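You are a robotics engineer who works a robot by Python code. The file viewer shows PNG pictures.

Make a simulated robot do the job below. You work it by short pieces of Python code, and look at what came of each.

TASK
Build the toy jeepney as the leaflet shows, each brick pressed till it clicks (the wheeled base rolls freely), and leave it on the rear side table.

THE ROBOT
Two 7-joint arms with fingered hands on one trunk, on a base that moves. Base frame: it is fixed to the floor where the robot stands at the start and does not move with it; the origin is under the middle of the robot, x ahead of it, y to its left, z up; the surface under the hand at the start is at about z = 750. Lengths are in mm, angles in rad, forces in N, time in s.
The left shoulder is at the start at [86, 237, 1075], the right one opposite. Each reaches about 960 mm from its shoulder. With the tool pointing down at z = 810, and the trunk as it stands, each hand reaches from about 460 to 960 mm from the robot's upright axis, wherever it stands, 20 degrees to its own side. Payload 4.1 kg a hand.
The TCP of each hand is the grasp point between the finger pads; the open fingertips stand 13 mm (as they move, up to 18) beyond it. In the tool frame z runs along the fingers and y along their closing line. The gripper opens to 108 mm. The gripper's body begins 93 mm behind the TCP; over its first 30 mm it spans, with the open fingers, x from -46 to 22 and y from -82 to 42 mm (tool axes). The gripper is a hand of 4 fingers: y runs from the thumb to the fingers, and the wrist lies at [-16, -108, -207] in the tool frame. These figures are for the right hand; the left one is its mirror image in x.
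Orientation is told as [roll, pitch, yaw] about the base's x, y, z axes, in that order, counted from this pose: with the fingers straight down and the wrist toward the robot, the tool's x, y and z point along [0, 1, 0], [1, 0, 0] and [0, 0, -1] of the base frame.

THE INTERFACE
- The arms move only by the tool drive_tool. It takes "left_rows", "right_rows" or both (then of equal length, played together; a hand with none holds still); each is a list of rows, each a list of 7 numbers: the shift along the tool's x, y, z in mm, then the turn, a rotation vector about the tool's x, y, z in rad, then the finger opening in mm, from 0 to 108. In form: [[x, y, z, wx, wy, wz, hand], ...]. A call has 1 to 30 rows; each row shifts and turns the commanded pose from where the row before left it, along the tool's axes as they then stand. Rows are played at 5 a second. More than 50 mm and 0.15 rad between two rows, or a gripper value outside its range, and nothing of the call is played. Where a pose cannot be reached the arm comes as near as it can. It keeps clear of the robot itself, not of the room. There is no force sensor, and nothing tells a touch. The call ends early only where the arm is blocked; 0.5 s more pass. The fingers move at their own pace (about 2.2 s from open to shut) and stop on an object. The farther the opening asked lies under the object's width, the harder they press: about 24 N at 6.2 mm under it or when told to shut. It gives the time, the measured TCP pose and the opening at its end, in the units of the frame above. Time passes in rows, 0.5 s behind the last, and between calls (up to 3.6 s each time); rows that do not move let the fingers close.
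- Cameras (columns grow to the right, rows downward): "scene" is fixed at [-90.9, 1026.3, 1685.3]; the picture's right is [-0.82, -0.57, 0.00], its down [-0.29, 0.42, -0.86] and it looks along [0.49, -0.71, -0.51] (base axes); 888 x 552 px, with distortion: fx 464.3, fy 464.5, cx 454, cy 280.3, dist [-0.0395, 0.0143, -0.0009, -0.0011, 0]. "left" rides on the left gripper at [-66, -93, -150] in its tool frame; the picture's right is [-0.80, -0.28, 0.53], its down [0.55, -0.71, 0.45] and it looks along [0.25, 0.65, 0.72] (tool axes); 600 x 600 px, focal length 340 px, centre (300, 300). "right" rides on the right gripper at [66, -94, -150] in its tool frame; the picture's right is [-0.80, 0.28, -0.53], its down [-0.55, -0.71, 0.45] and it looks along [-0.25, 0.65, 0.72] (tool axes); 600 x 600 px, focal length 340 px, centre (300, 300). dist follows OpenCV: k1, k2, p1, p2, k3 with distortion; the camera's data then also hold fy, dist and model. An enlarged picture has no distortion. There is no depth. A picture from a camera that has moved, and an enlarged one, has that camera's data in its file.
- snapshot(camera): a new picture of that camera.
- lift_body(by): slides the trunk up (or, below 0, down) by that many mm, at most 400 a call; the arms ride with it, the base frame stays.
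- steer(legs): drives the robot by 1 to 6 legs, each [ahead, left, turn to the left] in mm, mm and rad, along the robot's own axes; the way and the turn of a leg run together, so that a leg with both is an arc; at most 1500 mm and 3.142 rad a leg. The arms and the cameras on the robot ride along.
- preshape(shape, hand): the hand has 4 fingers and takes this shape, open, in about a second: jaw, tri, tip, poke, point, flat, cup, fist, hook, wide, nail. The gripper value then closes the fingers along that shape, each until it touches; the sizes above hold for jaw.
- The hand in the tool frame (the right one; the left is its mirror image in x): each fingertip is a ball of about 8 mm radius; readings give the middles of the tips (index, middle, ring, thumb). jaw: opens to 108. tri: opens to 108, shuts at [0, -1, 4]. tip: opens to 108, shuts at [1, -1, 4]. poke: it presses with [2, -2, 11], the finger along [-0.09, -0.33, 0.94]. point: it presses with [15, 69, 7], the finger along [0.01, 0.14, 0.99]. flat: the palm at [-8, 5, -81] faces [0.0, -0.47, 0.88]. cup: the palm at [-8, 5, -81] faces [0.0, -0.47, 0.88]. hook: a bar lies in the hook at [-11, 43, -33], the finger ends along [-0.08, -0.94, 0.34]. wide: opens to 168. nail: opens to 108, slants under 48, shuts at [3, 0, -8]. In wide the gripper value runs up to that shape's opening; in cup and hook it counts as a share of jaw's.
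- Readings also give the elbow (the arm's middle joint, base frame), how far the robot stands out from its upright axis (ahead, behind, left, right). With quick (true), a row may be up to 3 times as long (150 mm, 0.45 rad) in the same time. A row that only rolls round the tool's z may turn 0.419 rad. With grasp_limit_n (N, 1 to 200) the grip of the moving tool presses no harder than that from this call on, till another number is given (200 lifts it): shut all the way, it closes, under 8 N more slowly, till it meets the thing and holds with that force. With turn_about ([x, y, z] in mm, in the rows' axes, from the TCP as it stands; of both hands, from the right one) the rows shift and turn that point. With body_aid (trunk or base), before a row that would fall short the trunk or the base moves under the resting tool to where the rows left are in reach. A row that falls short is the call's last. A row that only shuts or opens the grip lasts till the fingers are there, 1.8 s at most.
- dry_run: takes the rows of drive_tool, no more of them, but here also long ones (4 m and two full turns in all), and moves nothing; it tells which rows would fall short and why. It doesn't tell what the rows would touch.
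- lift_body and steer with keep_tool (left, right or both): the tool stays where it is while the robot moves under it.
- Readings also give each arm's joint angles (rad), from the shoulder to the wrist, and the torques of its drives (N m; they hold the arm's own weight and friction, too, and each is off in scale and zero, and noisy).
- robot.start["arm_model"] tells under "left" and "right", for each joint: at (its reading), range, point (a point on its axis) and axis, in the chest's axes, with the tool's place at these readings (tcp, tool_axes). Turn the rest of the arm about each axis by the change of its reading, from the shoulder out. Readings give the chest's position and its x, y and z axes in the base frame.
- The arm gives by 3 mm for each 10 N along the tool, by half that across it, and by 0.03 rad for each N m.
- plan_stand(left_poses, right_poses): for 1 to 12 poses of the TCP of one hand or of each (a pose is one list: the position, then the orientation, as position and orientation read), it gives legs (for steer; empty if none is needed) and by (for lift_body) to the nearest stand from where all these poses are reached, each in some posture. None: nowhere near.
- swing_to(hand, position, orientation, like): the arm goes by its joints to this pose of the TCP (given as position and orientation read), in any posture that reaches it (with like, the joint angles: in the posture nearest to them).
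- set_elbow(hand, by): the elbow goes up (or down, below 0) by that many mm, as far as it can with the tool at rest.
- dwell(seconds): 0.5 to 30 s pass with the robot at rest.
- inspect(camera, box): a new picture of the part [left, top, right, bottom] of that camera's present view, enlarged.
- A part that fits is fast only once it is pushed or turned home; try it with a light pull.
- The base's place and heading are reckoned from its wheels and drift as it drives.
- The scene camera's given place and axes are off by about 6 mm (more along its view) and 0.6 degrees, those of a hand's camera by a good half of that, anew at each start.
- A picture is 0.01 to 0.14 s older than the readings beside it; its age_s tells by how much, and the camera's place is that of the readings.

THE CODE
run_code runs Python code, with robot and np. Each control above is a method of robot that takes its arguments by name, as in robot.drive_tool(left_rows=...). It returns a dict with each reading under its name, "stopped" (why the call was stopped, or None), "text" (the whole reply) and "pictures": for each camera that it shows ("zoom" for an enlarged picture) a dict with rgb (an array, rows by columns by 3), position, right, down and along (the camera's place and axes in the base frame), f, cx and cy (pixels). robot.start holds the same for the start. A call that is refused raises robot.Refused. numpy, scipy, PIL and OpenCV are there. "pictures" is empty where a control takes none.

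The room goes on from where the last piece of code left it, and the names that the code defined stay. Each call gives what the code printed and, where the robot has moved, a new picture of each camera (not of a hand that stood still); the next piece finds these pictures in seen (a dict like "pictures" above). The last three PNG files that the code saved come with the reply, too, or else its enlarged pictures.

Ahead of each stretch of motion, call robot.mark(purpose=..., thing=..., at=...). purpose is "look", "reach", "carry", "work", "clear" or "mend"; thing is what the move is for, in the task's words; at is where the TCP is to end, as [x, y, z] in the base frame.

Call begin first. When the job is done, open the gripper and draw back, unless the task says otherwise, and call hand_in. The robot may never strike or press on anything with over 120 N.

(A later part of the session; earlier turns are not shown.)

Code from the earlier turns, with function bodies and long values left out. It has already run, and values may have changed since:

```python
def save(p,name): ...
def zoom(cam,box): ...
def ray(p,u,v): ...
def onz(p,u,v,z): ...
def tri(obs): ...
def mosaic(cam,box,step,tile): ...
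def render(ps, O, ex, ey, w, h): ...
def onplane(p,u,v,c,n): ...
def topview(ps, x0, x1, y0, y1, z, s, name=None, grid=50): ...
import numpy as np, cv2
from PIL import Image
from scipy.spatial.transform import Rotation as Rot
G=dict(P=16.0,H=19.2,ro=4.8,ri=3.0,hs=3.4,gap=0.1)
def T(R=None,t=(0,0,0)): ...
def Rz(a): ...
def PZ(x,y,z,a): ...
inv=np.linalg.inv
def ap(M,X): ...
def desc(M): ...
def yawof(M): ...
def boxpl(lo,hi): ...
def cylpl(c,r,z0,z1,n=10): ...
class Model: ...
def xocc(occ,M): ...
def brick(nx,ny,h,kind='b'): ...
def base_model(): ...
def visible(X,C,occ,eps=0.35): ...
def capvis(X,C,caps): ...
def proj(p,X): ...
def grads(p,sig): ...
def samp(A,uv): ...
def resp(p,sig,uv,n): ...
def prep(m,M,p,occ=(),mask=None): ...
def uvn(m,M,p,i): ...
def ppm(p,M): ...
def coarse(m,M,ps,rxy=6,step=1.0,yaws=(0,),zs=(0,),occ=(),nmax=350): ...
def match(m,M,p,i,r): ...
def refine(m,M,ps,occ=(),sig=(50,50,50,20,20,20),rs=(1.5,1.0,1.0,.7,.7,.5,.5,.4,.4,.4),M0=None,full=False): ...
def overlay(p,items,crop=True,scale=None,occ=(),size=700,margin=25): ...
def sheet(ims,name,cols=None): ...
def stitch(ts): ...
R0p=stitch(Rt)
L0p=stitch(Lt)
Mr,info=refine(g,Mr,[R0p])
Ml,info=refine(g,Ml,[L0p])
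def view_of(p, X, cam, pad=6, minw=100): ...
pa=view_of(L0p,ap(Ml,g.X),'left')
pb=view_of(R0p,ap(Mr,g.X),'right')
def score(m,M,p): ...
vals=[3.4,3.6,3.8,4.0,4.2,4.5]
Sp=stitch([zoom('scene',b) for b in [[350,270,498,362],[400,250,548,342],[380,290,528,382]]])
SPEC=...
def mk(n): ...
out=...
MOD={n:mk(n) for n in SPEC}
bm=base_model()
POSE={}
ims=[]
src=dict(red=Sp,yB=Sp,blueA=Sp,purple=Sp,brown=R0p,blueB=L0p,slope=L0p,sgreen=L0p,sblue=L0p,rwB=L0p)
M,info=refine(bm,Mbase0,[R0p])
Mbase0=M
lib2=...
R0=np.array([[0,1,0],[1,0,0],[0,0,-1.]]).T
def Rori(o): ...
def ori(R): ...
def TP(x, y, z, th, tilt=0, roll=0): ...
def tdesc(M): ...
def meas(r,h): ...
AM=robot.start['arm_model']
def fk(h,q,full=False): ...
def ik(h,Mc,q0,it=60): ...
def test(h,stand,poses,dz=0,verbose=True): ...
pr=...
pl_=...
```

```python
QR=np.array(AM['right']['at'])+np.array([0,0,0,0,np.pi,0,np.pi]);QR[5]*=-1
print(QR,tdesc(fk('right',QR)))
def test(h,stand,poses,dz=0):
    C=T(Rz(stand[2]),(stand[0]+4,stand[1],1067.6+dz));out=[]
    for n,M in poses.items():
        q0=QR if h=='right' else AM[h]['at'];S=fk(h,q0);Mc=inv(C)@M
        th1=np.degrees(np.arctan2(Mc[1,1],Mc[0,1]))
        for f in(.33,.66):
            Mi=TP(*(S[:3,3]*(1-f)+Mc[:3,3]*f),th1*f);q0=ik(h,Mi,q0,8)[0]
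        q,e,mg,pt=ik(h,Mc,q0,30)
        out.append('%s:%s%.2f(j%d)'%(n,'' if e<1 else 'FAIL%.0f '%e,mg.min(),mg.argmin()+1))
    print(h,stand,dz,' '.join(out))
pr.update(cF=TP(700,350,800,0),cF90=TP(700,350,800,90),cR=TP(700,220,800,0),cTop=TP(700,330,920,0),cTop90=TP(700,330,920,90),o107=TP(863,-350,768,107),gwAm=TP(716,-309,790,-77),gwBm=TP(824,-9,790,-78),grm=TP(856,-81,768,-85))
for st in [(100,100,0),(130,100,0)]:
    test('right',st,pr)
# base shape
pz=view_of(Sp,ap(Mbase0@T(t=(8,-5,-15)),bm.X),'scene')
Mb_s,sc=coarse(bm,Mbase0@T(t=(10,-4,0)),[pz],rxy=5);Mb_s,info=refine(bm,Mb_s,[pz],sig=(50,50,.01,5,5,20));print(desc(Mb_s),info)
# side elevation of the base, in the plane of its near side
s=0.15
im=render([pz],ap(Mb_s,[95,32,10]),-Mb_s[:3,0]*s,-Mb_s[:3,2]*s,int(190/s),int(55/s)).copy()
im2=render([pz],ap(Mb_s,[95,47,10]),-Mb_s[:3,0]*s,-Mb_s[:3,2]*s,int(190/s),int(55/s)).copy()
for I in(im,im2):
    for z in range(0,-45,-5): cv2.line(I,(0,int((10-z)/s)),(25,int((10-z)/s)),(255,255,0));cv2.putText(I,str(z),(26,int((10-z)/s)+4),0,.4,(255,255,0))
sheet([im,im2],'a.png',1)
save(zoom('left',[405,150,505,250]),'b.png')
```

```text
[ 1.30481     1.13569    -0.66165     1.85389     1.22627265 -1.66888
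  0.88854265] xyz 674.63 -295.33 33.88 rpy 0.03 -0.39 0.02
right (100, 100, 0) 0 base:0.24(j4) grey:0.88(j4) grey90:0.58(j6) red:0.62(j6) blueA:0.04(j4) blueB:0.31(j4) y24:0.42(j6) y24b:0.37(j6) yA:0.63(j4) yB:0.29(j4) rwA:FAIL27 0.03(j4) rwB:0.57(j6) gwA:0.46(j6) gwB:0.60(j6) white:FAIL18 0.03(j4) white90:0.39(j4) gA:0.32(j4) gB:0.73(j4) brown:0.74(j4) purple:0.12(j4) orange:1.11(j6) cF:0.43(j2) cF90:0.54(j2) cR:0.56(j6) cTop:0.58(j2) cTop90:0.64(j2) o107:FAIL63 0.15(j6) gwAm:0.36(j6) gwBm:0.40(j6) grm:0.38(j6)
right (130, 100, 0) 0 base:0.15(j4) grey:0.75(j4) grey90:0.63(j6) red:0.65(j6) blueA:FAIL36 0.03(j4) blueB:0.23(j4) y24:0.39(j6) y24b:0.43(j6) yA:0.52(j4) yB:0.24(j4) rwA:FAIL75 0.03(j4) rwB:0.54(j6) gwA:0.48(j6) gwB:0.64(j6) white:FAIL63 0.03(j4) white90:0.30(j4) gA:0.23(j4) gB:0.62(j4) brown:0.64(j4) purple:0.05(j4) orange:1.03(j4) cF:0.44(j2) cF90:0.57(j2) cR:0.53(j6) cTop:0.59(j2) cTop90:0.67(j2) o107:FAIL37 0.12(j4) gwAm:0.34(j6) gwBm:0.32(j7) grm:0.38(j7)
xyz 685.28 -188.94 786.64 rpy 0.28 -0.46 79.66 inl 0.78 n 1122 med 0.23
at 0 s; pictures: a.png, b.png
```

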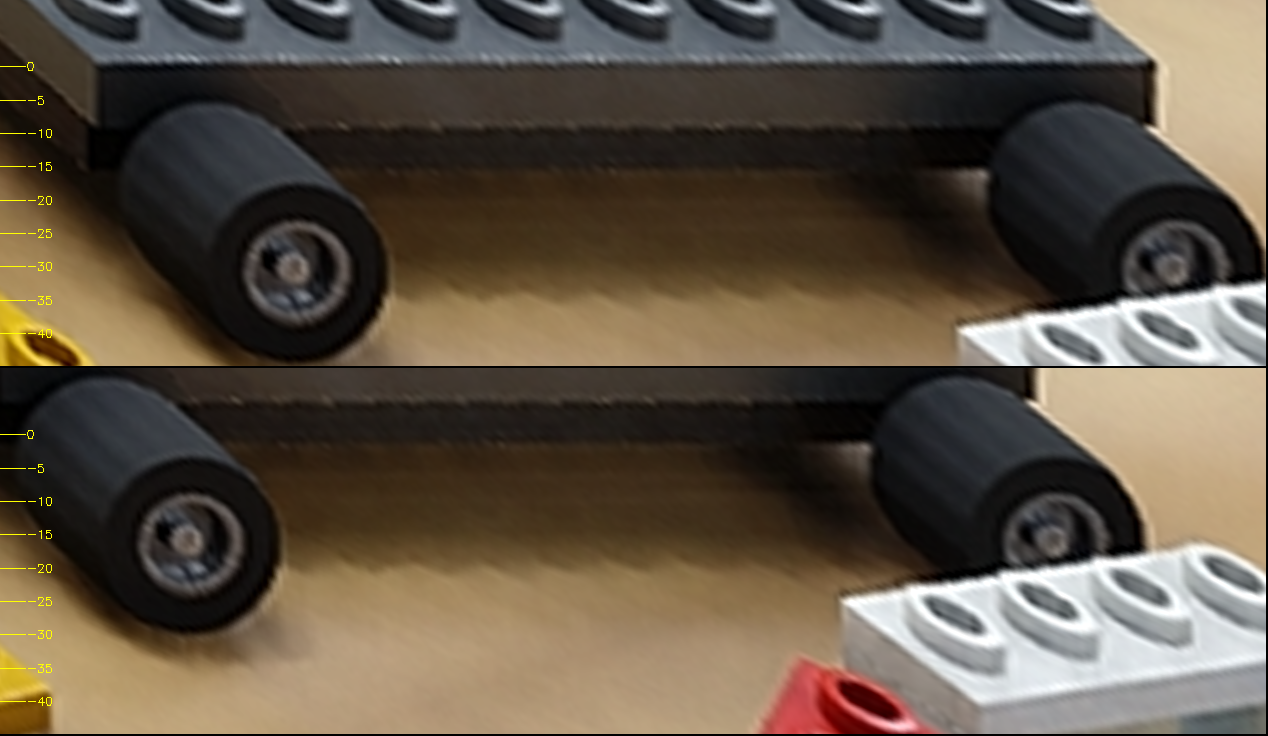

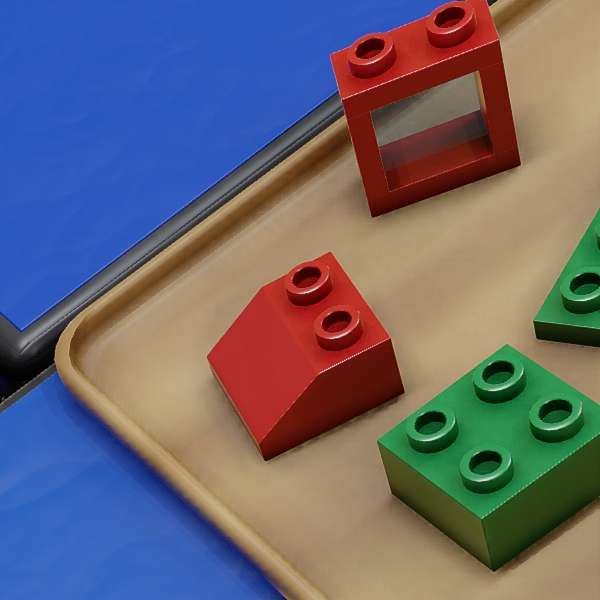

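```python
pr2={k:pr[k] for k in ['base','grey90','red','blueA','yA','yB','rwA','gwA','gwB','white','purple','orange','y24','y24b','cF','cF90','cTop','cTop90','rwB']}
pr2['red']=TP(697,-366,768,-10)
for st,dz in [((60,100,0),0),((80,100,0),60),((70,130,0),30)]:
    test('right',st,pr2,dz)
pl_.update(cF=TP(700,350,810,0),cF45=TP(700,350,810,-45),cFp45=TP(700,350,810,45),cF90=TP(700,350,810,-90))
test('left',(70,110,0),pl_,30)
Image.new('RGB',(8,8)).save('z.png')
```

```text
right (60, 100, 0) 0 base:0.36(j4) grey90:FAIL12 0.11(j4) red:0.60(j4) blueA:0.15(j4) yA:0.79(j4) yB:0.39(j4) rwA:0.09(j4) gwA:0.41(j6) gwB:0.52(j6) white:0.11(j4) purple:0.23(j4) orange:1.08(j4) y24:0.45(j6) y24b:0.24(j6) cF:0.41(j2) cF90:0.47(j2) cTop:0.55(j2) cTop90:0.58(j2) rwB:0.62(j6)
right (80, 100, 0) 60 base:0.38(j4) grey90:FAIL4 0.41(j4) red:0.62(j4) blueA:0.20(j4) yA:0.77(j4) yB:0.42(j4) rwA:0.12(j4) gwA:0.47(j6) gwB:0.60(j6) white:0.14(j4) purple:0.27(j4) orange:1.12(j4) y24:0.43(j6) y24b:0.34(j6) cF:0.37(j2) cF90:0.47(j2) cTop:0.53(j2) cTop90:0.59(j2) rwB:0.63(j6)
right (70, 130, 0) 30 base:0.38(j4) grey90:FAIL12 0.49(j6) red:0.66(j4) blueA:0.15(j4) yA:0.79(j4) yB:0.45(j4) rwA:0.12(j4) gwA:0.40(j6) gwB:0.54(j6) white:0.14(j4) purple:0.21(j4) orange:1.01(j4) y24:0.45(j6) y24b:0.28(j6) cF:0.47(j2) cF90:0.55(j2) cTop:0.62(j2) cTop90:0.66(j2) rwB:0.63(j6)
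left (70, 110, 0) 30 slope:0.83(j6) rA:0.40(j2) rB:0.65(j4) cF:0.40(j4) cF45:0.52(j4) cFp45:0.39(j6) cF90:0.68(j6) gwB:0.55(j2) yA:0.61(j2) y24:0.56(j2) grey90:FAIL55 0.29(j2)
at 0 s; pictures: z.png
```

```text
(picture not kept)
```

```python
lib3=r'''
CMD={};GRIP={};LAST={};LOG=[]
def note(r):
    LAST.clear();LAST.update({k:v for k,v in r.items() if k!='pictures'})
    if r.get('stopped'): print('STOPPED',r['stopped'])
    return r
def sync(h): CMD[h]=meas(LAST,h)
def W(M=None,g=None,v=44,r=25,w=0.14): return dict(M=M,g=g,v=v,r=r,w=w)
def plan(h,wps,M0=None,g0=None,acc=16.):
    M0=CMD[h] if M0 is None else M0;g0=GRIP[h] if g0 is None else g0
    S=[np.r_[M0[:3,3],0,0,0,g0]];Mp=M0
    for w in wps:
        M=Mp if w['M'] is None else w['M'];Mp=M
        S.append(np.r_[M[:3,3],Rot.from_matrix(M[:3,:3]@M0[:3,:3].T).as_rotvec(),S[-1][6] if w['g'] is None else w['g']])
    D=[S[0]];V=[wps[0]['v']];WW=[wps[0]['w']];cur=S[0]
    for k,w in enumerate(wps):
        a,b=S[k],S[k+1];L=max(np.linalg.norm((b-a)[:3]),1e-6)
        if k+1<len(wps) and w['r']>0:
            c=S[k+2];L2=max(np.linalg.norm((c-b)[:3]),1e-6)
            e=b+(a-b)*min(w['r']/L,.5 if k else .9);f=b+(c-b)*min(w['r']/L2,.5)
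        else: e=f=b
        for t in np.linspace(0,1,81)[1:]: D.append(cur+(e-cur)*t);V.append(w['v']);WW.append(w['w'])
        if e is not f:
            for t in np.linspace(0,1,41)[1:]:
                D.append((1-t)**2*e+2*t*(1-t)*b+t*t*f);V.append(w['v']*(1-t)+wps[k+1]['v']*t);WW.append(w['w'])
        cur=f
    D=np.array(D);d=np.diff(D,axis=0);V=np.array(V[1:]);WW=np.array(WW[1:])
    dp=np.linalg.norm(d[:,:3],axis=1);dw=np.linalg.norm(d[:,3:6],axis=1);ds=np.maximum(np.maximum(dp,dw*300),1e-9)
    dt=np.maximum(np.maximum(dp/V,dw/WW),np.abs(d[:,6])/12);v=ds/np.maximum(dt,1e-12)
    v[0]=min(v[0],np.sqrt(acc*ds[0])+2);v[-1]=min(v[-1],np.sqrt(acc*ds[-1])+1)
    for i in range(1,len(v)): v[i]=min(v[i],np.sqrt(v[i-1]**2+2*acc*ds[i]))
    for i in range(len(v)-2,-1,-1): v[i]=min(v[i],np.sqrt(v[i+1]**2+2*0.7*acc*ds[i]))
    t=np.r_[0,np.cumsum(np.maximum(ds/v,dt))];N=max(1,int(np.ceil(t[-1]-.15)))
    Q=np.array([np.interp(np.arange(1,N+1)*t[-1]/N,t,D[:,c]) for c in range(7)]).T
    return [(T(Rot.from_rotvec(q[3:6]).as_matrix()@M0[:3,:3],q[:3]),q[6]) for q in Q]
def torows(M,seq):
    rows=[]
    for N,g in seq:
        d=inv(M)@N;rows.append([float(x) for x in (*d[:3,3],*Rot.from_matrix(d[:3,:3]).as_rotvec(),np.clip(g,0,108))]);M=N
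    return rows
def play(quiet=False,kw={},**seqs):
    n=max(len(s) for s in seqs.values());seqs={h:list(s)+[s[-1]]*(n-len(s)) for h,s in seqs.items()}
    nc=int(np.ceil(n/30));per=30
    for k in range(0,n,per):
        a={h+'_rows':torows(CMD[h],s[k:k+per]) for h,s in seqs.items()}
        r=note(robot.drive_tool(**a,**kw))
        for h,s in seqs.items(): CMD[h],GRIP[h]=s[k:k+per][-1]
        if r.get('stopped'):
            print(r['text']);raise RuntimeError('stopped')
    for h in seqs:
        Mm=meas(r,h);e=Mm[:3,3]-CMD[h][:3,3];er=np.degrees(Rot.from_matrix(Mm[:3,:3]@CMD[h][:3,:3].T).as_rotvec())
        if not quiet: print('t%.1f %s %d rows: %s | lag'%(r['time'],h,n,tdesc(Mm)),np.round(e,1),np.round(er,2),'grip',r[h+'_gripper_width'])
    return r
def dry(**seqs):
    n=max(len(s) for s in seqs.values());seqs={h:list(s)+[s[-1]]*(n-len(s)) for h,s in seqs.items()}
    st=int(np.ceil(n/30));seqs={h:s[::-1][::st][::-1] for h,s in seqs.items()}
    return robot.dry_run(**{h+'_rows':torows(CMD[h],s) for h,s in seqs.items()})['text']
def mark(p,thing,M): robot.mark(purpose=p,thing=thing,at=[float(x) for x in (M[:3,3] if np.ndim(M)==2 else M)])
def up(M,dz): N=M.copy();N[2,3]+=dz;return N
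def sh(M,d): N=M.copy();N[:3,3]+=d;return N
def blank(): Image.new('RGB',(8,8)).save('z.png')
np.set_printoptions(suppress=True,linewidth=160)
'''
open('/workdir/mot.py','w').write(lib3);exec(lib3)
note(robot.start)
for h in('left','right'): sync(h);GRIP[h]=108
C=T(None,(89,110,1067.6))
Mt=TP(678,-198,920,-11)
q,e,mg,pt=ik('right',inv(C)@Mt,QR,60);print(q,e,mg);Qlike=q
q0=np.array(AM['right']['at'])
for t in np.linspace(0,1,9):
    E=C@fk('right',q0+(q-q0)*t);print(np.round(E[:3,3]),np.round(E[:3,2],2),np.round(ap(E,[66,-94,-150])))
print(tdesc(TP(740,530,830,-80,-15)),TP(740,530,830,-80,-15)[:3,2])
Ml=TP(740,530,830,-80,-15);q,e,mg,pt=ik('left',inv(C)@Ml,AM['left']['at'],60);print(q,e,mg,np.round(ap(C,pt)))
print(ap(Ml,[-66,-93,-150]))
blank()
```

```text
[ 1.12979926  1.41111838 -1.0787983   2.31034906  0.97562973 -1.37266938  1.43373478] 0.001359618261765708 [1.83726074 1.15451162 1.4868317  0.20292094 1.88671027 0.63446062 1.56823522]
[ 683. -103. 1040.] [ 0.01  0.   -1.  ] [ 588.  -37. 1190.]
[ 631.    9. 1064.] [-0.15  0.59 -0.79] [ 571.  -24. 1240.]
[ 585.   77. 1141.] [-0.25  0.94 -0.22] [ 584.  -50. 1281.]
[ 590.   88. 1231.] [0.   0.92 0.4 ] [ 619.  -94. 1273.]
[ 650.   50. 1277.] [0.53 0.6  0.6 ] [ 637. -128. 1216.]
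[ 726.  -12. 1248.] [0.95 0.21 0.24] [ 620. -135. 1151.]
[ 769.  -79. 1152.] [ 0.92 -0.04 -0.39] [ 589. -120. 1115.]
[ 753. -141. 1029.] [ 0.5  -0.08 -0.86] [ 581. -107. 1100.]
[ 678. -198.  920.] [-0. -0. -1.] [ 598. -115. 1070.]
xyz 740.00 530.00 830.00 rpy 0.00 -15.00 -80.00 [ 0.04494346 -0.254887   -0.96592583]
[ 0.77666208  1.07878493 -0.38811873  1.22427235  2.03022239 -1.52040474 -1.2093244 ] 8.717497884857299e-05 [1.92858208 1.48021493 2.17751127 1.18936235 0.83211761 0.48672526 1.7926456 ] [[ 155.  275. 1068.]
 [ 170.  347. 1074.]
 [ 227.  441. 1043.]
 [ 388.  649.  980.]
 [ 496.  668.  994.]
 [ 728.  689. 1002.]
 [ 736.  646.  968.]]
[652.66216284 645.23863617 950.81870275]
at 0 s; pictures: z.png
```

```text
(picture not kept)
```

```python
mark('reach','wheeled base',[678,-198,920])
r=note(robot.steer(legs=[[85,110,0]]));print(r['text'])
for h in('left','right'): sync(h)
try:
    r=note(robot.swing_to(hand='right',position=[678,-198,920],orientation=[0,0,float(np.radians(-11))],like=[float(x) for x in Qlike]));print(r['text'])
    CMD['right']=TP(678,-198,920,-11)
except robot.Refused as e: print('refused',e)
```

```text
time: 1.7
left_position: [679.2, 434.3, 1001.5]
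left_orientation: [-0.002, 0.003, 0.0]
left_gripper_width: 107.6
left_shape: jaw
left_fingertips: [[-9.1, 61.2, 4.0], [9.9, 62.0, 4.0], [28.1, 62.3, -0.2], [7.3, -60.7, 2.1]]
left_joint angles: [0.829, 1.143, -0.3, 2.234, 1.115, -1.77, 0.953]
left_joint torques: [16.94, 9.51, 8.43, -0.69, -1.24, 0.25, 0.64]
left_elbow: [386.1, 661.2, 1009.0]
right_position: [688.6, -100.2, 1035.0]
right_orientation: [-0.001, 0.003, 0.0]
right_gripper_width: 107.4
right_shape: jaw
right_fingertips: [[8.8, 60.6, 3.9], [-10.3, 62.1, 3.4], [-28.4, 62.0, -0.6], [-7.3, -61.1, 2.1]]
right_joint angles: [1.306, 1.134, -0.663, 1.854, -1.915, 1.67, -2.253]
right_joint torques: [21.67, 6.2, 12.45, -0.73, 0.27, -0.41, 0.01]
right_elbow: [447.9, -397.3, 1122.5]
trunk travel left (down, up): [-575.0, 365.0]
robot x, y, heading: [88.3, 115.1, 0.003]
stands out: [685.0, 289.0, 633.0, 587.0]
chest position: [91.9, 111.8, 1066.6]
chest axes: [[1.0, 0.0013, -0.0046], [-0.0013, 1.0, -0.001], [0.0046, 0.001, 1.0]]
time: 7.3
left_position: [678.2, 434.0, 1001.8]
left_orientation: [0.0, 0.003, 0.0]
left_gripper_width: 107.6
left_shape: jaw
left_fingertips: [[-9.1, 61.2, 4.0], [9.9, 62.0, 4.0], [28.1, 62.3, -0.2], [7.3, -60.7, 2.1]]
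left_joint angles: [0.822, 1.14, -0.3, 2.236, 1.107, -1.768, 0.951]
left_joint torques: [17.04, 9.24, 8.19, -0.92, -1.34, 0.26, 0.64]
left_elbow: [383.0, 659.6, 1012.9]
right_position: [678.6, -198.7, 919.5]
right_orientation: [0.001, -0.003, -0.189]
right_gripper_width: 107.4
right_shape: jaw
right_fingertips: [[8.8, 60.6, 3.9], [-10.3, 62.1, 3.4], [-28.4, 62.0, -0.6], [-7.3, -61.1, 2.1]]
right_joint angles: [1.082, 1.408, -1.023, 2.325, 0.96, -1.391, 1.428]
right_joint torques: [17.25, 6.96, 13.18, -0.22, -1.88, 0.07, 0.01]
right_elbow: [355.4, -461.6, 1106.8]
trunk travel left (down, up): [-575.0, 365.0]
robot x, y, heading: [88.2, 114.9, 0.003]
stands out: [674.0, 289.0, 632.0, 644.0]
chest position: [89.1, 110.7, 1071.6]
chest axes: [[1.0, 0.001, -0.0036], [-0.001, 1.0, 0.0], [0.0036, 0.0, 1.0]]
at 7 s; pictures: scene, right, left
```

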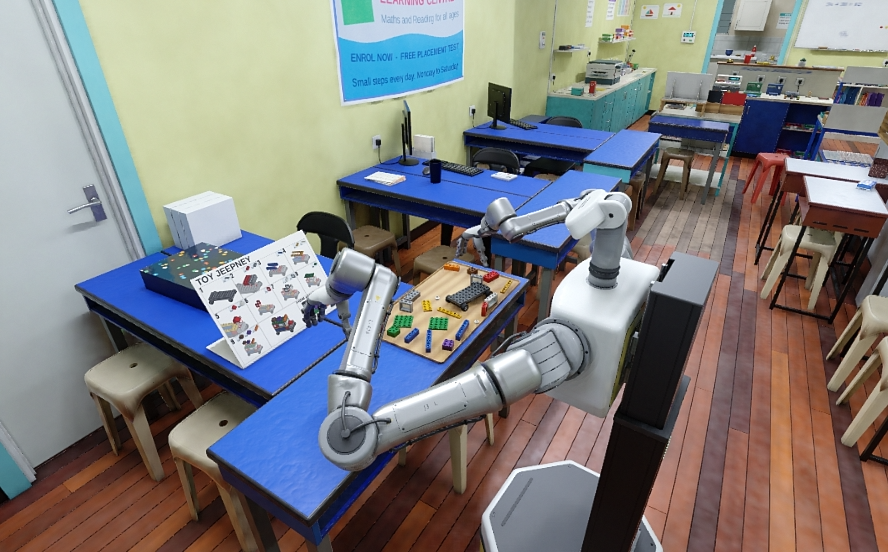

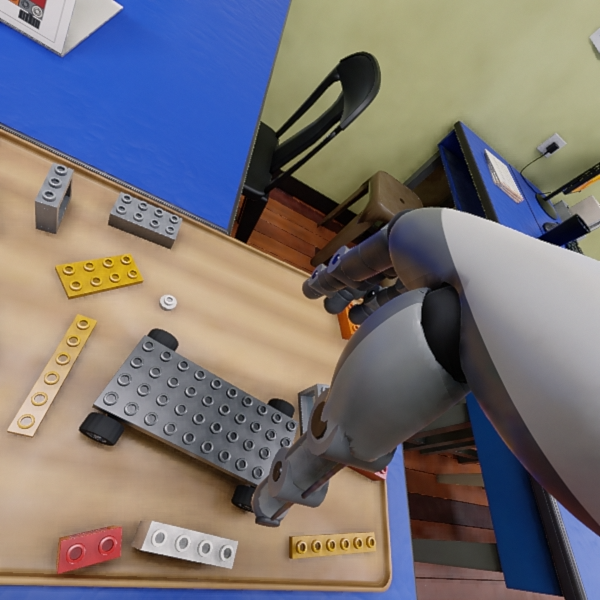

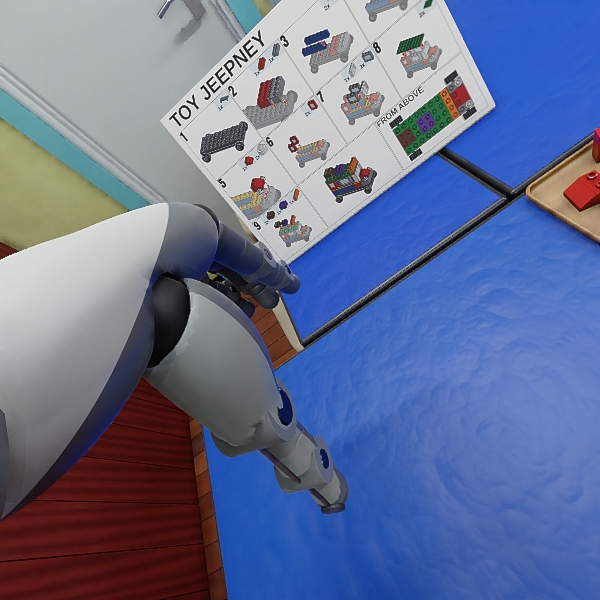

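```python
def camT(p): return T(np.c_[p['right'],p['down'],p['along']],p['position'])
def orth(M):
    N=M.copy();u,s,v=np.linalg.svd(M[:3,:3]);N[:3,:3]=u@v;return N
for h in('left','right'):
    print(h,desc(inv(meas(robot.start,h))@orth(camT(robot.start['pictures'][h]))),'|',desc(inv(meas(LAST,h))@orth(camT(seen[h]))))
R1p=stitch([zoom('right',b) for b in [[0,150,200,350],[0,330,200,530],[170,200,370,400],[170,380,370,580],[0,400,200,600],[200,400,400,600]]])
M,sc=coarse(bm,Mbase0,[R1p],rxy=8,zs=(-3,0,3));M,info=refine(bm,M,[R1p]);print('base',desc(M),info);Mbase1=M
P1={}
for n in ['grey','y24','yA','yB','white','gwB','rA','rwA']:
    m=MOD[n];M,sc=coarse(m,POSE[n],[R1p],rxy=8,zs=(-3,0,3));M,info=refine(m,M,[R1p],sig=(50,50,50,1,1,20 if n!='rA' else .01));P1[n]=M;print(n,desc(M),info,'| before',np.round(POSE[n][:3,3],1))
def tipover(p,h,size=450,D=None):
    Mt=meas(LAST,h);tips=ap(Mt,LAST[h+'_fingertips']);ims=[]
    for c in tips:
        uv=proj(p,c);k=p['f']/((c-p['position'])@p['along']);R=int(16*k)
        x0,y0=int(uv[0]-R),int(uv[1]-R);s=size/(2*R)
        im=cv2.warpAffine(np.asarray(p['rgb']).astype(np.uint8),np.array([[s,0,-x0*s],[0,s,-y0*s]],float),(size,size),flags=cv2.INTER_CUBIC)
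        d=c-p['position'];d/=np.linalg.norm(d);a=np.cross(d,[0,0,1]);a/=np.linalg.norm(a);b=np.cross(d,a)
        for t in np.linspace(0,2*np.pi,48):
            u=(proj(p,c+8*(a*np.cos(t)+b*np.sin(t)))-(x0,y0))*s;cv2.circle(im,(int(u[0]),int(u[1])),1,(255,255,0),-1)
        ims.append(im)
    return ims
sheet(tipover(R1p,'right',330),'a.png')
```

```text
left xyz -65.49 -91.83 -148.52 rpy 32.12 -32.05 -160.63 | xyz -66.00 -95.25 -149.01 rpy 31.88 -32.19 -160.53
right xyz 65.75 -95.77 -149.84 rpy 31.93 32.26 160.39 | xyz 66.79 -95.07 -151.82 rpy 32.04 32.26 160.64
base xyz 679.69 -195.52 788.47 rpy 1.07 0.14 79.21 inl 0.76 n 1226 med 0.12
grey xyz 857.30 -78.22 754.35 rpy 0.47 -0.05 -84.75 inl 0.92 n 373 med 0.11 | before [856.  -81.1 752.5]
y24 xyz 780.82 -67.94 753.25 rpy -0.56 0.05 -46.12 inl 0.75 n 382 med 0.11 | before [779.3 -71.  752.5]
yA xyz 687.12 -76.95 754.09 rpy -0.65 -0.55 0.52 inl 0.80 n 392 med 0.09 | before [686.1 -79.7 752.5]
yB xyz 608.76 -356.28 749.69 rpy -1.18 1.78 99.44 inl 0.90 n 390 med 0.11 | before [ 616.7 -347.   752. ]
white xyz 592.73 -206.56 755.50 rpy 0.06 0.04 86.66 inl 0.89 n 280 med 0.09 | before [ 592.  -209.6  752.5]
gwB xyz 829.72 -3.51 750.01 rpy 0.39 -1.20 11.36 inl 0.84 n 300 med 0.08 | before [824.2  -8.6 752.5]
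rA xyz 782.61 -131.26 749.14 rpy 0.06 -0.11 -0.00 inl 0.92 n 67 med 0.10 | before [ 778.5 -133.8  752.5]
rwA xyz 584.27 -147.37 750.18 rpy -0.10 0.97 110.11 inl 0.73 n 247 med 0.08 | before [ 583.2 -148.8  752.5]
at 7 s; pictures: a.png
```

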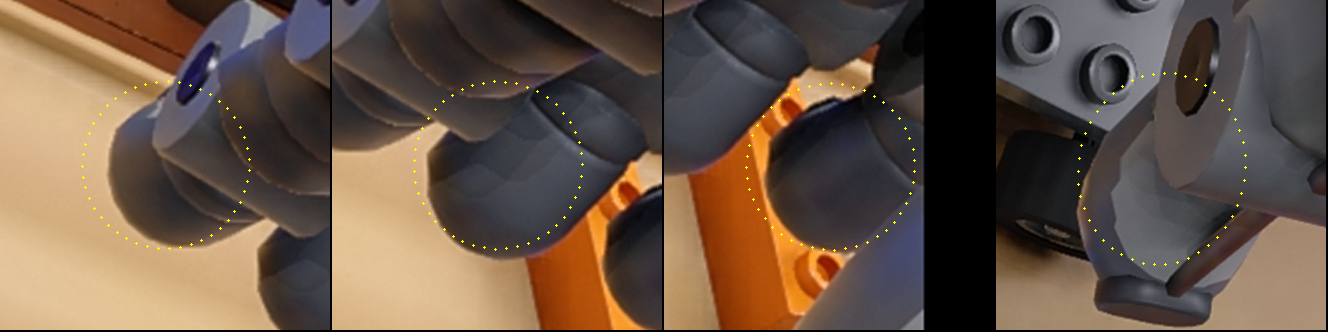

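```python
Mg=TP(679.3,-196,787.5,-10.8)
sl=plan('left',[W(TP(745,535,835,-80,-15),40)])
sr=plan('right',[W(up(Mg,45),82,r=15),W(Mg,82,v=18)])
print(len(sl),len(sr),dry(left=sl,right=sr))
mark('reach','wheeled base',Mg)
r=note(robot.preshape(shape='tri',hand='right'));print(r['right_fingertips'],r['right_gripper_width'])
r=play(left=sl,right=sr);print(r['right_fingertips'])
```

```text
13 7 every row is in reach
left fingertips at the last pose, as now bent (base frame): [[744.0, 474.0, 848.0], [763.0, 477.0, 849.0], [780.0, 481.0, 852.0], [739.0, 594.0, 819.0]]
right fingertips at the last pose, as now bent (base frame): [[741.0, -199.0, 783.0], [738.0, -217.0, 783.0], [735.0, -235.0, 787.0], [618.0, -191.0, 785.0]]
[[9.3, 61.3, 4.7], [-10.3, 62.1, 3.4], [-27.5, -7.9, -53.8], [-7.3, -61.1, 2.1]] 105.4
t12.1 left 13 rows: xyz 741.20 534.00 836.10 rpy 0.17 -15.07 -79.98 | lag [-3.8 -1.   1.1] [-0.04 -0.18  0.06] grip 39.7
t12.1 right 13 rows: xyz 680.20 -194.10 788.20 rpy -0.06 -0.11 -10.71 | lag [0.9 1.9 0.7] [-0.08 -0.1   0.09] grip 82.2
[[8.9, 49.1, 4.5], [-10.4, 49.4, 4.4], [-26.5, -7.9, -59.8], [-5.5, -49.3, 3.1]]
at 12 s; pictures: scene, right, left
```

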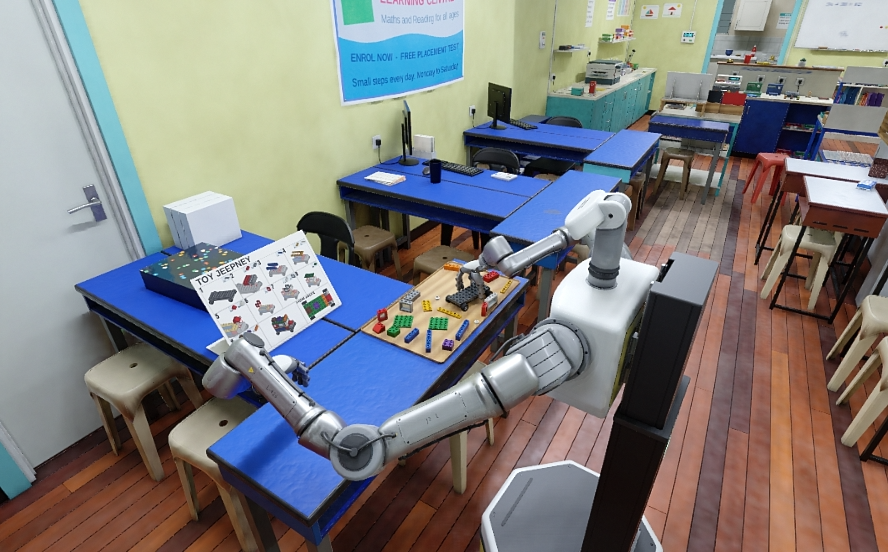

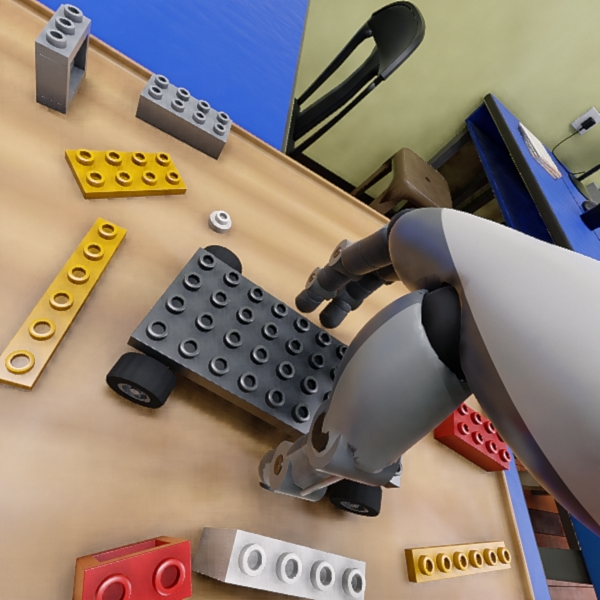

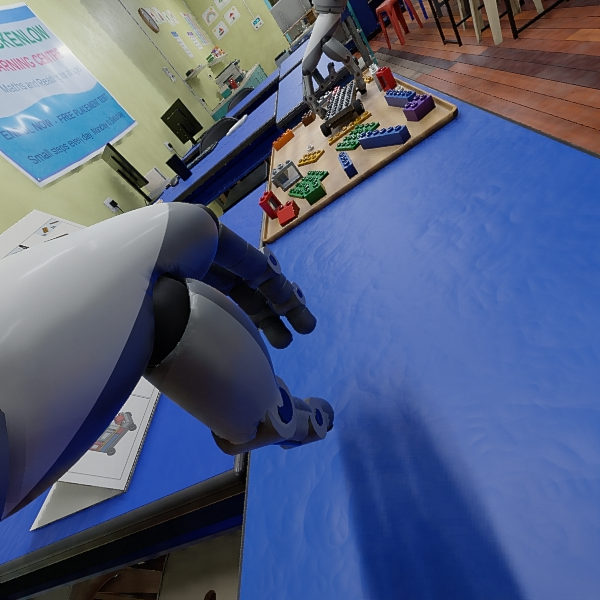

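```python
def finger_caps(h,p=None):
    # rough balls that hide things from the cameras
    Mt=meas(LAST,h);t=np.array(LAST[h+'_fingertips']);sx=1 if h=='right' else -1;caps=[]
    for k in range(3):
        if t[k][2]<-25: continue
        a=t[k];b=np.array([a[0],a[1]*0.55+33,-50])
        for f in np.linspace(0,1,8): caps.append((ap(Mt,a+(b-a)*f),8.5+5*f))
    a=t[3]
    for f in np.linspace(0,1,6): caps.append((ap(Mt,a+np.array([-2*sx,-8,-28])*f),9.5+5*f))
    a=a+np.array([-2*sx,-8,-28]);b=np.array([-8*sx,-30,-90])
    for f in np.linspace(0,1,8): caps.append((ap(Mt,a+(b-a)*f),14+8*f))
    return caps
print(desc(inv(meas(LAST,'right'))@orth(camT(seen['right']))),'|cmd',desc(inv(CMD['right'])@orth(camT(seen['right']))))
R2p=zoom('right',[100,220,400,520]);R2p['caps']=finger_caps('right')
M,sc=coarse(bm,Mbase1,[R2p],rxy=4,zs=(-3,0,3));M,info=refine(bm,M,[R2p]);print('base',desc(M),info);Mbase2=M
print('in tool',desc(inv(meas(LAST,'right'))@M))
pl2=zoom('left',[290,35,390,135]);ps2=zoom('scene',[400,240,548,332])
sheet([pl2['rgb'],ps2['rgb'][:,200:700],overlay(R2p,[(bm,M)],size=600)],'a.png')
```

```text
xyz 65.87 -94.02 -150.25 rpy 31.83 32.20 160.55 |cmd xyz 67.91 -93.89 -150.70 rpy 31.94 32.29 160.52
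base xyz 680.91 -195.21 787.87 rpy 0.66 0.12 79.29 inl 0.81 n 779 med 0.12
in tool xyz -0.96 0.90 0.34 rpy -179.22 -0.06 0.00
at 12 s; pictures: a.png
```

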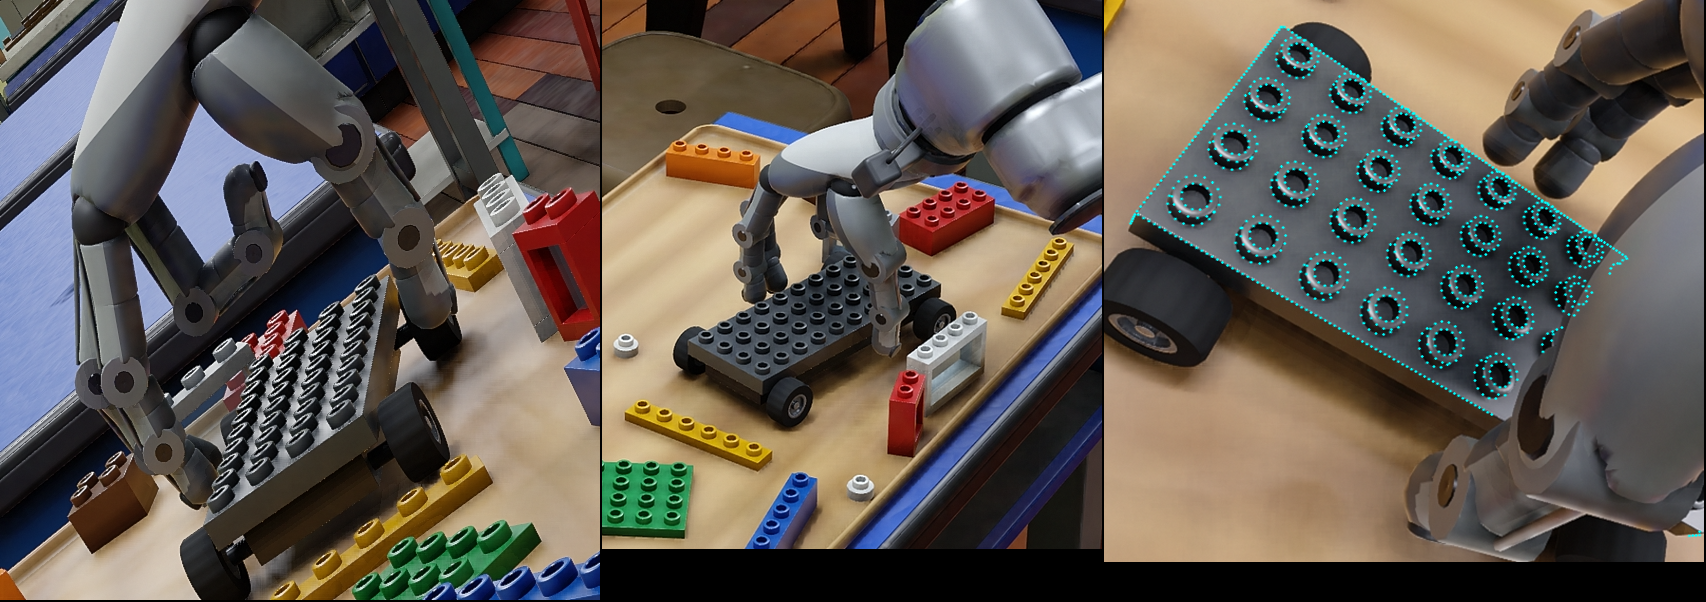

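```python
Mg2=sh(CMD['right'],(0.4,0,-1))
r=play(right=[(Mg2,70),(Mg2,60),(Mg2,55),(Mg2,55)]);print(r['right_fingertips'])
Mp=TP(700,285,Mg2[2,3]-2.5,0)
mark('carry','wheeled base',Mp)
s=plan('right',[W(up(Mg2,55),r=30,v=25),W(up(Mp,60),r=35),W(Mp,v=14)])
print(dry(right=s).split('\n')[0])
r=play(right=s);print(r['right_fingertips'])
```

```text
t13.8 right 4 rows: xyz 680.90 -194.00 787.50 rpy -0.06 -0.11 -10.71 | lag [1.2 2.  1. ] [-0.08 -0.1   0.09] grip 55.8
[[9.7, 36.9, 3.7], [-8.5, 37.8, 4.2], [-26.6, -7.0, -67.5], [-4.0, -36.9, 2.8]]
every row is in reach
t18.6 right 18 rows: xyz 700.30 282.60 782.50 rpy 0.00 0.17 0.00 | lag [ 0.3 -2.4 -1.5] [-0.    0.17 -0.  ] grip 58.0
[[9.0, 36.7, 4.0], [-10.0, 36.7, 4.2], [-26.7, -3.3, -71.6], [-3.8, -38.2, 3.1]]
at 19 s; pictures: scene, right
```

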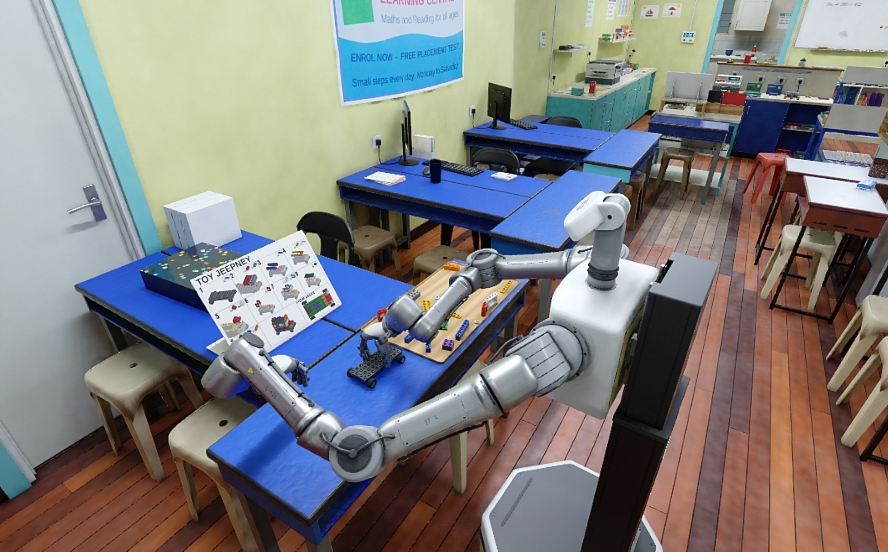

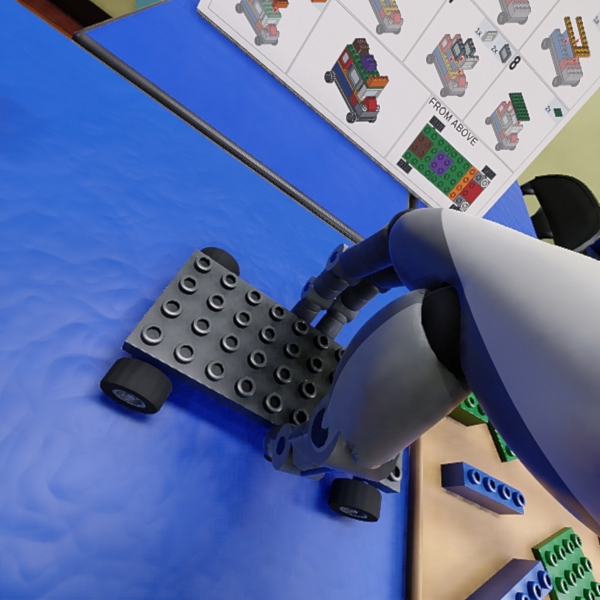

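```python
def snap(c): return robot.snapshot(camera=c)['pictures'][c]
print(desc(inv(meas(LAST,'right'))@orth(camT(seen['right']))),'|cmd',desc(inv(CMD['right'])@orth(camT(seen['right']))))
R3p=zoom('right',[90,220,390,520]);R3p['caps']=finger_caps('right')
M0=meas(LAST,'right')@inv(TP(680.2,-194.1,787.5,-10.7))@Mbase2
M,sc=coarse(bm,M0,[R3p],rxy=4,zs=(-3,0,3),yaws=(-2,0,2));M,info=refine(bm,M,[R3p]);print('base',desc(M),info);Mbase3=M
print('in tool',desc(inv(meas(LAST,'right'))@M))
pl=snap('left');pl3=view_of(pl,ap(M,np.vstack([bm.X,[[80,50,-35],[80,-50,-35]]])),'left');pl3['caps']=R3p['caps']
Ml_,sc=coarse(bm,M,[pl3],rxy=8,zs=(-6,-3,0,3,6));Ml_,info=refine(bm,Ml_,[pl3]);print('base L',desc(Ml_),info)
sheet([pl3['rgb'],overlay(pl3,[(bm,Ml_)],size=600)],'a.png')
print(LAST['right_joint torques'],LAST['chest position'],LAST['chest axes'])
```

```text
xyz 66.70 -95.55 -149.91 rpy 31.97 32.16 160.45 |cmd xyz 64.30 -94.80 -148.70 rpy 31.78 32.10 160.34
base xyz 697.03 283.51 782.52 rpy 0.56 -0.10 90.39 inl 0.83 n 751 med 0.11
in tool xyz 0.91 -3.27 -0.01 rpy -179.61 0.10 -0.39
base L xyz 699.17 280.45 778.87 rpy -0.03 -0.11 89.96 inl 0.86 n 973 med 0.11
[23.98, 3.23, 13.43, 0.72, -2.07, -0.11, -0.12] [91.0, 112.3, 1068.8] [[1.0, 0.001, -0.0046], [-0.001, 1.0, -0.0023], [0.0046, 0.0023, 1.0]]
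at 19 s; pictures: a.png
```

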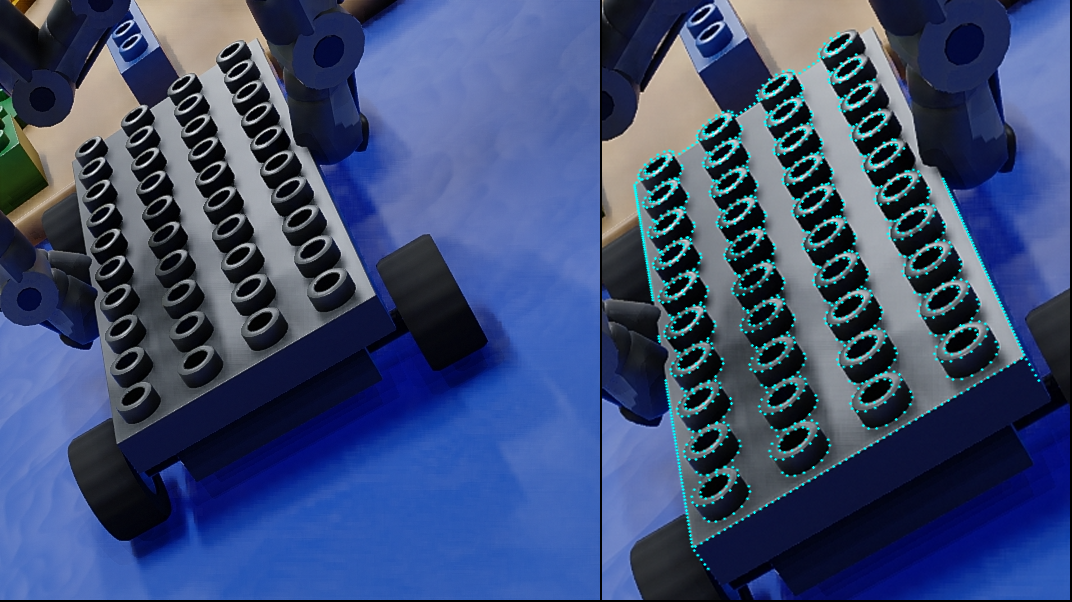

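```python
CT={'right':T(Rot.from_euler('xyz',[31.94,32.22,160.5],degrees=True).as_matrix(),(66.3,-95.1,-150.4)),
    'left':T(Rot.from_euler('xyz',[32.0,-32.12,-160.58],degrees=True).as_matrix(),(-65.8,-93.8,-148.8))}
def toolof(p,h): return orth(camT(p))@inv(CT[h])
def balls(p,C,size=400,R=22,rad=8):
    ims=[];c=np.mean(C,0)
    uv=proj(p,c);k=p['f']/((c-p['position'])@p['along']);R=int(R*k);x0,y0=int(uv[0]-R),int(uv[1]-R);s=size/(2*R)
    I=(255*(np.asarray(p['rgb'])/255.)**0.6).astype(np.uint8)
    im=cv2.warpAffine(I,np.array([[s,0,-x0*s],[0,s,-y0*s]],float),(size,size),flags=cv2.INTER_CUBIC)
    for c in C:
        d=c-p['position'];d/=np.linalg.norm(d);a=np.cross(d,[0,0,1]);a/=np.linalg.norm(a);b=np.cross(d,a)
        for t in np.linspace(0,2*np.pi,40):
            u=(proj(p,c+rad*(a*np.cos(t)+b*np.sin(t)))-(x0,y0))*s;cv2.circle(im,(int(u[0]),int(u[1])),1,(255,255,0),-1)
    return im
tips=np.array(LAST['right_fingertips'])
Tt=toolof(R3p,'right');print(desc(inv(Tt)@Mbase3))
TtL=Ml_@inv(Mbase3)@Tt
a=view_of(pl,ap(TtL,tips[:2]),'left');b=view_of(pl,ap(TtL,tips[3:]),'left')
c=view_of(R3p,ap(Tt,tips[:2]),'right');d=view_of(R3p,ap(Tt,tips[3:]),'right')
sheet([balls(a,ap(TtL,tips[:2])),balls(b,ap(TtL,tips[3:])),balls(c,ap(Tt,tips[:2])),balls(d,ap(Tt,tips[3:]))],'a.png')
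CAL1=dict(a=a,b=b,c=c,d=d,Tt=Tt,TtL=TtL,tips=tips)
```

```text
xyz 0.21 -2.92 -0.56 rpy -179.61 0.03 -0.32
at 19 s; pictures: a.png
```

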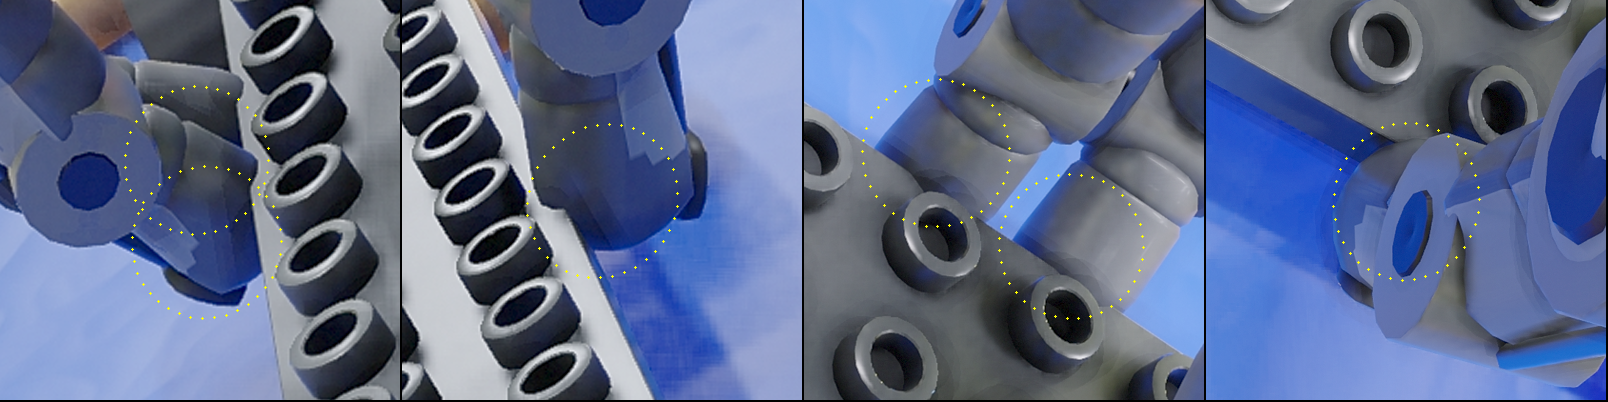

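```python
DT={'right':T(Rot.from_euler('x',-0.0,degrees=True).as_matrix(),(1,2,2.3)),'left':np.eye(4)}
def fix(p,h):
    Tt=toolof(p,h);C=Tt@DT[h]@CT[h];q=dict(p);q['raw']=orth(camT(p));q['tool']=Tt
    q.update(position=C[:3,3],right=C[:3,0],down=C[:3,1],along=C[:3,2]);return q
def caps_for(h,Mt):
    t=np.array(LAST[h+'_fingertips']);sx=1 if h=='right' else -1;caps=[]
    for k in range(3):
        if t[k][2]<-25: continue
        a=t[k];b=a+np.array([0,14,-14]);c=np.array([a[0],a[1]*0.3+40,-45])
        for f in np.linspace(0,1,4): caps.append((ap(Mt,a+(b-a)*f),7.8+2*f))
        for f in np.linspace(0,1,5): caps.append((ap(Mt,b+(c-b)*f),10+2*f))
    a=t[3]
    for f in np.linspace(0,1,6): caps.append((ap(Mt,a+np.array([-2*sx,-8,-22])*f),9+4*f))
    a=a+np.array([-2*sx,-8,-22]);b=np.array([-8*sx,-30,-90])
    for f in np.linspace(0,1,8): caps.append((ap(Mt,a+(b-a)*f),13+8*f))
    return caps
CUR={}
def cam(h):
    if CUR.get(h,(None,))[0]!=LAST['time']: CUR[h]=(LAST['time'],fix(snap(h),h))
    return CUR[h][1]
def look(h,X,pad=8,minw=100):
    c=cam(h);p=fix(view_of(c,np.asarray(X),h,pad,minw),h);p['caps']=caps_for(h,p['tool']);p['h']=h;return p
M0=CMD['right']
mark('clear','wheeled base',up(M0,55))
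Mpre=TP(693.5,-374,750+19.5+38,-10)
s1=[(M0,66),(M0,76)]
r=play(right=s1)
mark('reach','red 2x4 brick',Mpre)
s=plan('right',[W(up(M0,60),76,r=30,v=28),W(up(Mpre,35),48,r=30),W(Mpre,48,v=25)])
print(dry(right=s).split('\n')[0])
r=play(right=s);print(r['right_fingertips'])
n='red';m=MOD[n];Mg=PZ(693.5,-374,750,80)
p=look('right',ap(Mg,m.X),25)
M,sc=coarse(m,Mg,[p],rxy=8,zs=(-3,0,3),yaws=(-3,0,3));M,info=refine(m,M,[p],sig=(50,50,50,2,2,20));print(n,desc(M),info);POSE[n]=M
print('tool',tdesc(p['tool']))
pl=look('left',ap(Mbase3,bm.X),10)
Ml2,sc=coarse(bm,Ml_,[pl],rxy=6);Ml2,info=refine(bm,Ml2,[pl]);print('base L',desc(Ml2),info)
sheet([overlay(p,[(m,M)],size=500,margin=90),overlay(pl,[(bm,Ml2)],size=400)],'a.png')
```

```text
t20.4 right 2 rows: xyz 700.30 282.70 782.70 rpy 0.00 0.17 0.00 | lag [ 0.3 -2.3 -1.3] [-0.    0.17 -0.  ] grip 76.4
every row is in reach
t25.5 right 20 rows: xyz 693.60 -372.60 808.10 rpy -0.17 -0.17 -10.26 | lag [0.1 1.4 0.6] [-0.2  -0.14 -0.26] grip 49.4
[[8.6, 32.1, 4.1], [-8.7, 32.2, 3.4], [-27.2, -7.8, -60.5], [-2.7, -33.5, 3.7]]
red xyz 694.67 -373.42 752.01 rpy 0.19 0.33 79.43 inl 0.92 n 333 med 0.09
tool xyz 693.12 -372.91 808.95 rpy -0.03 -0.07 -10.07
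base L xyz 697.01 279.96 778.16 rpy -0.27 0.03 90.21 inl 0.88 n 1145 med 0.10
at 25 s; pictures: scene, right, a.png
```

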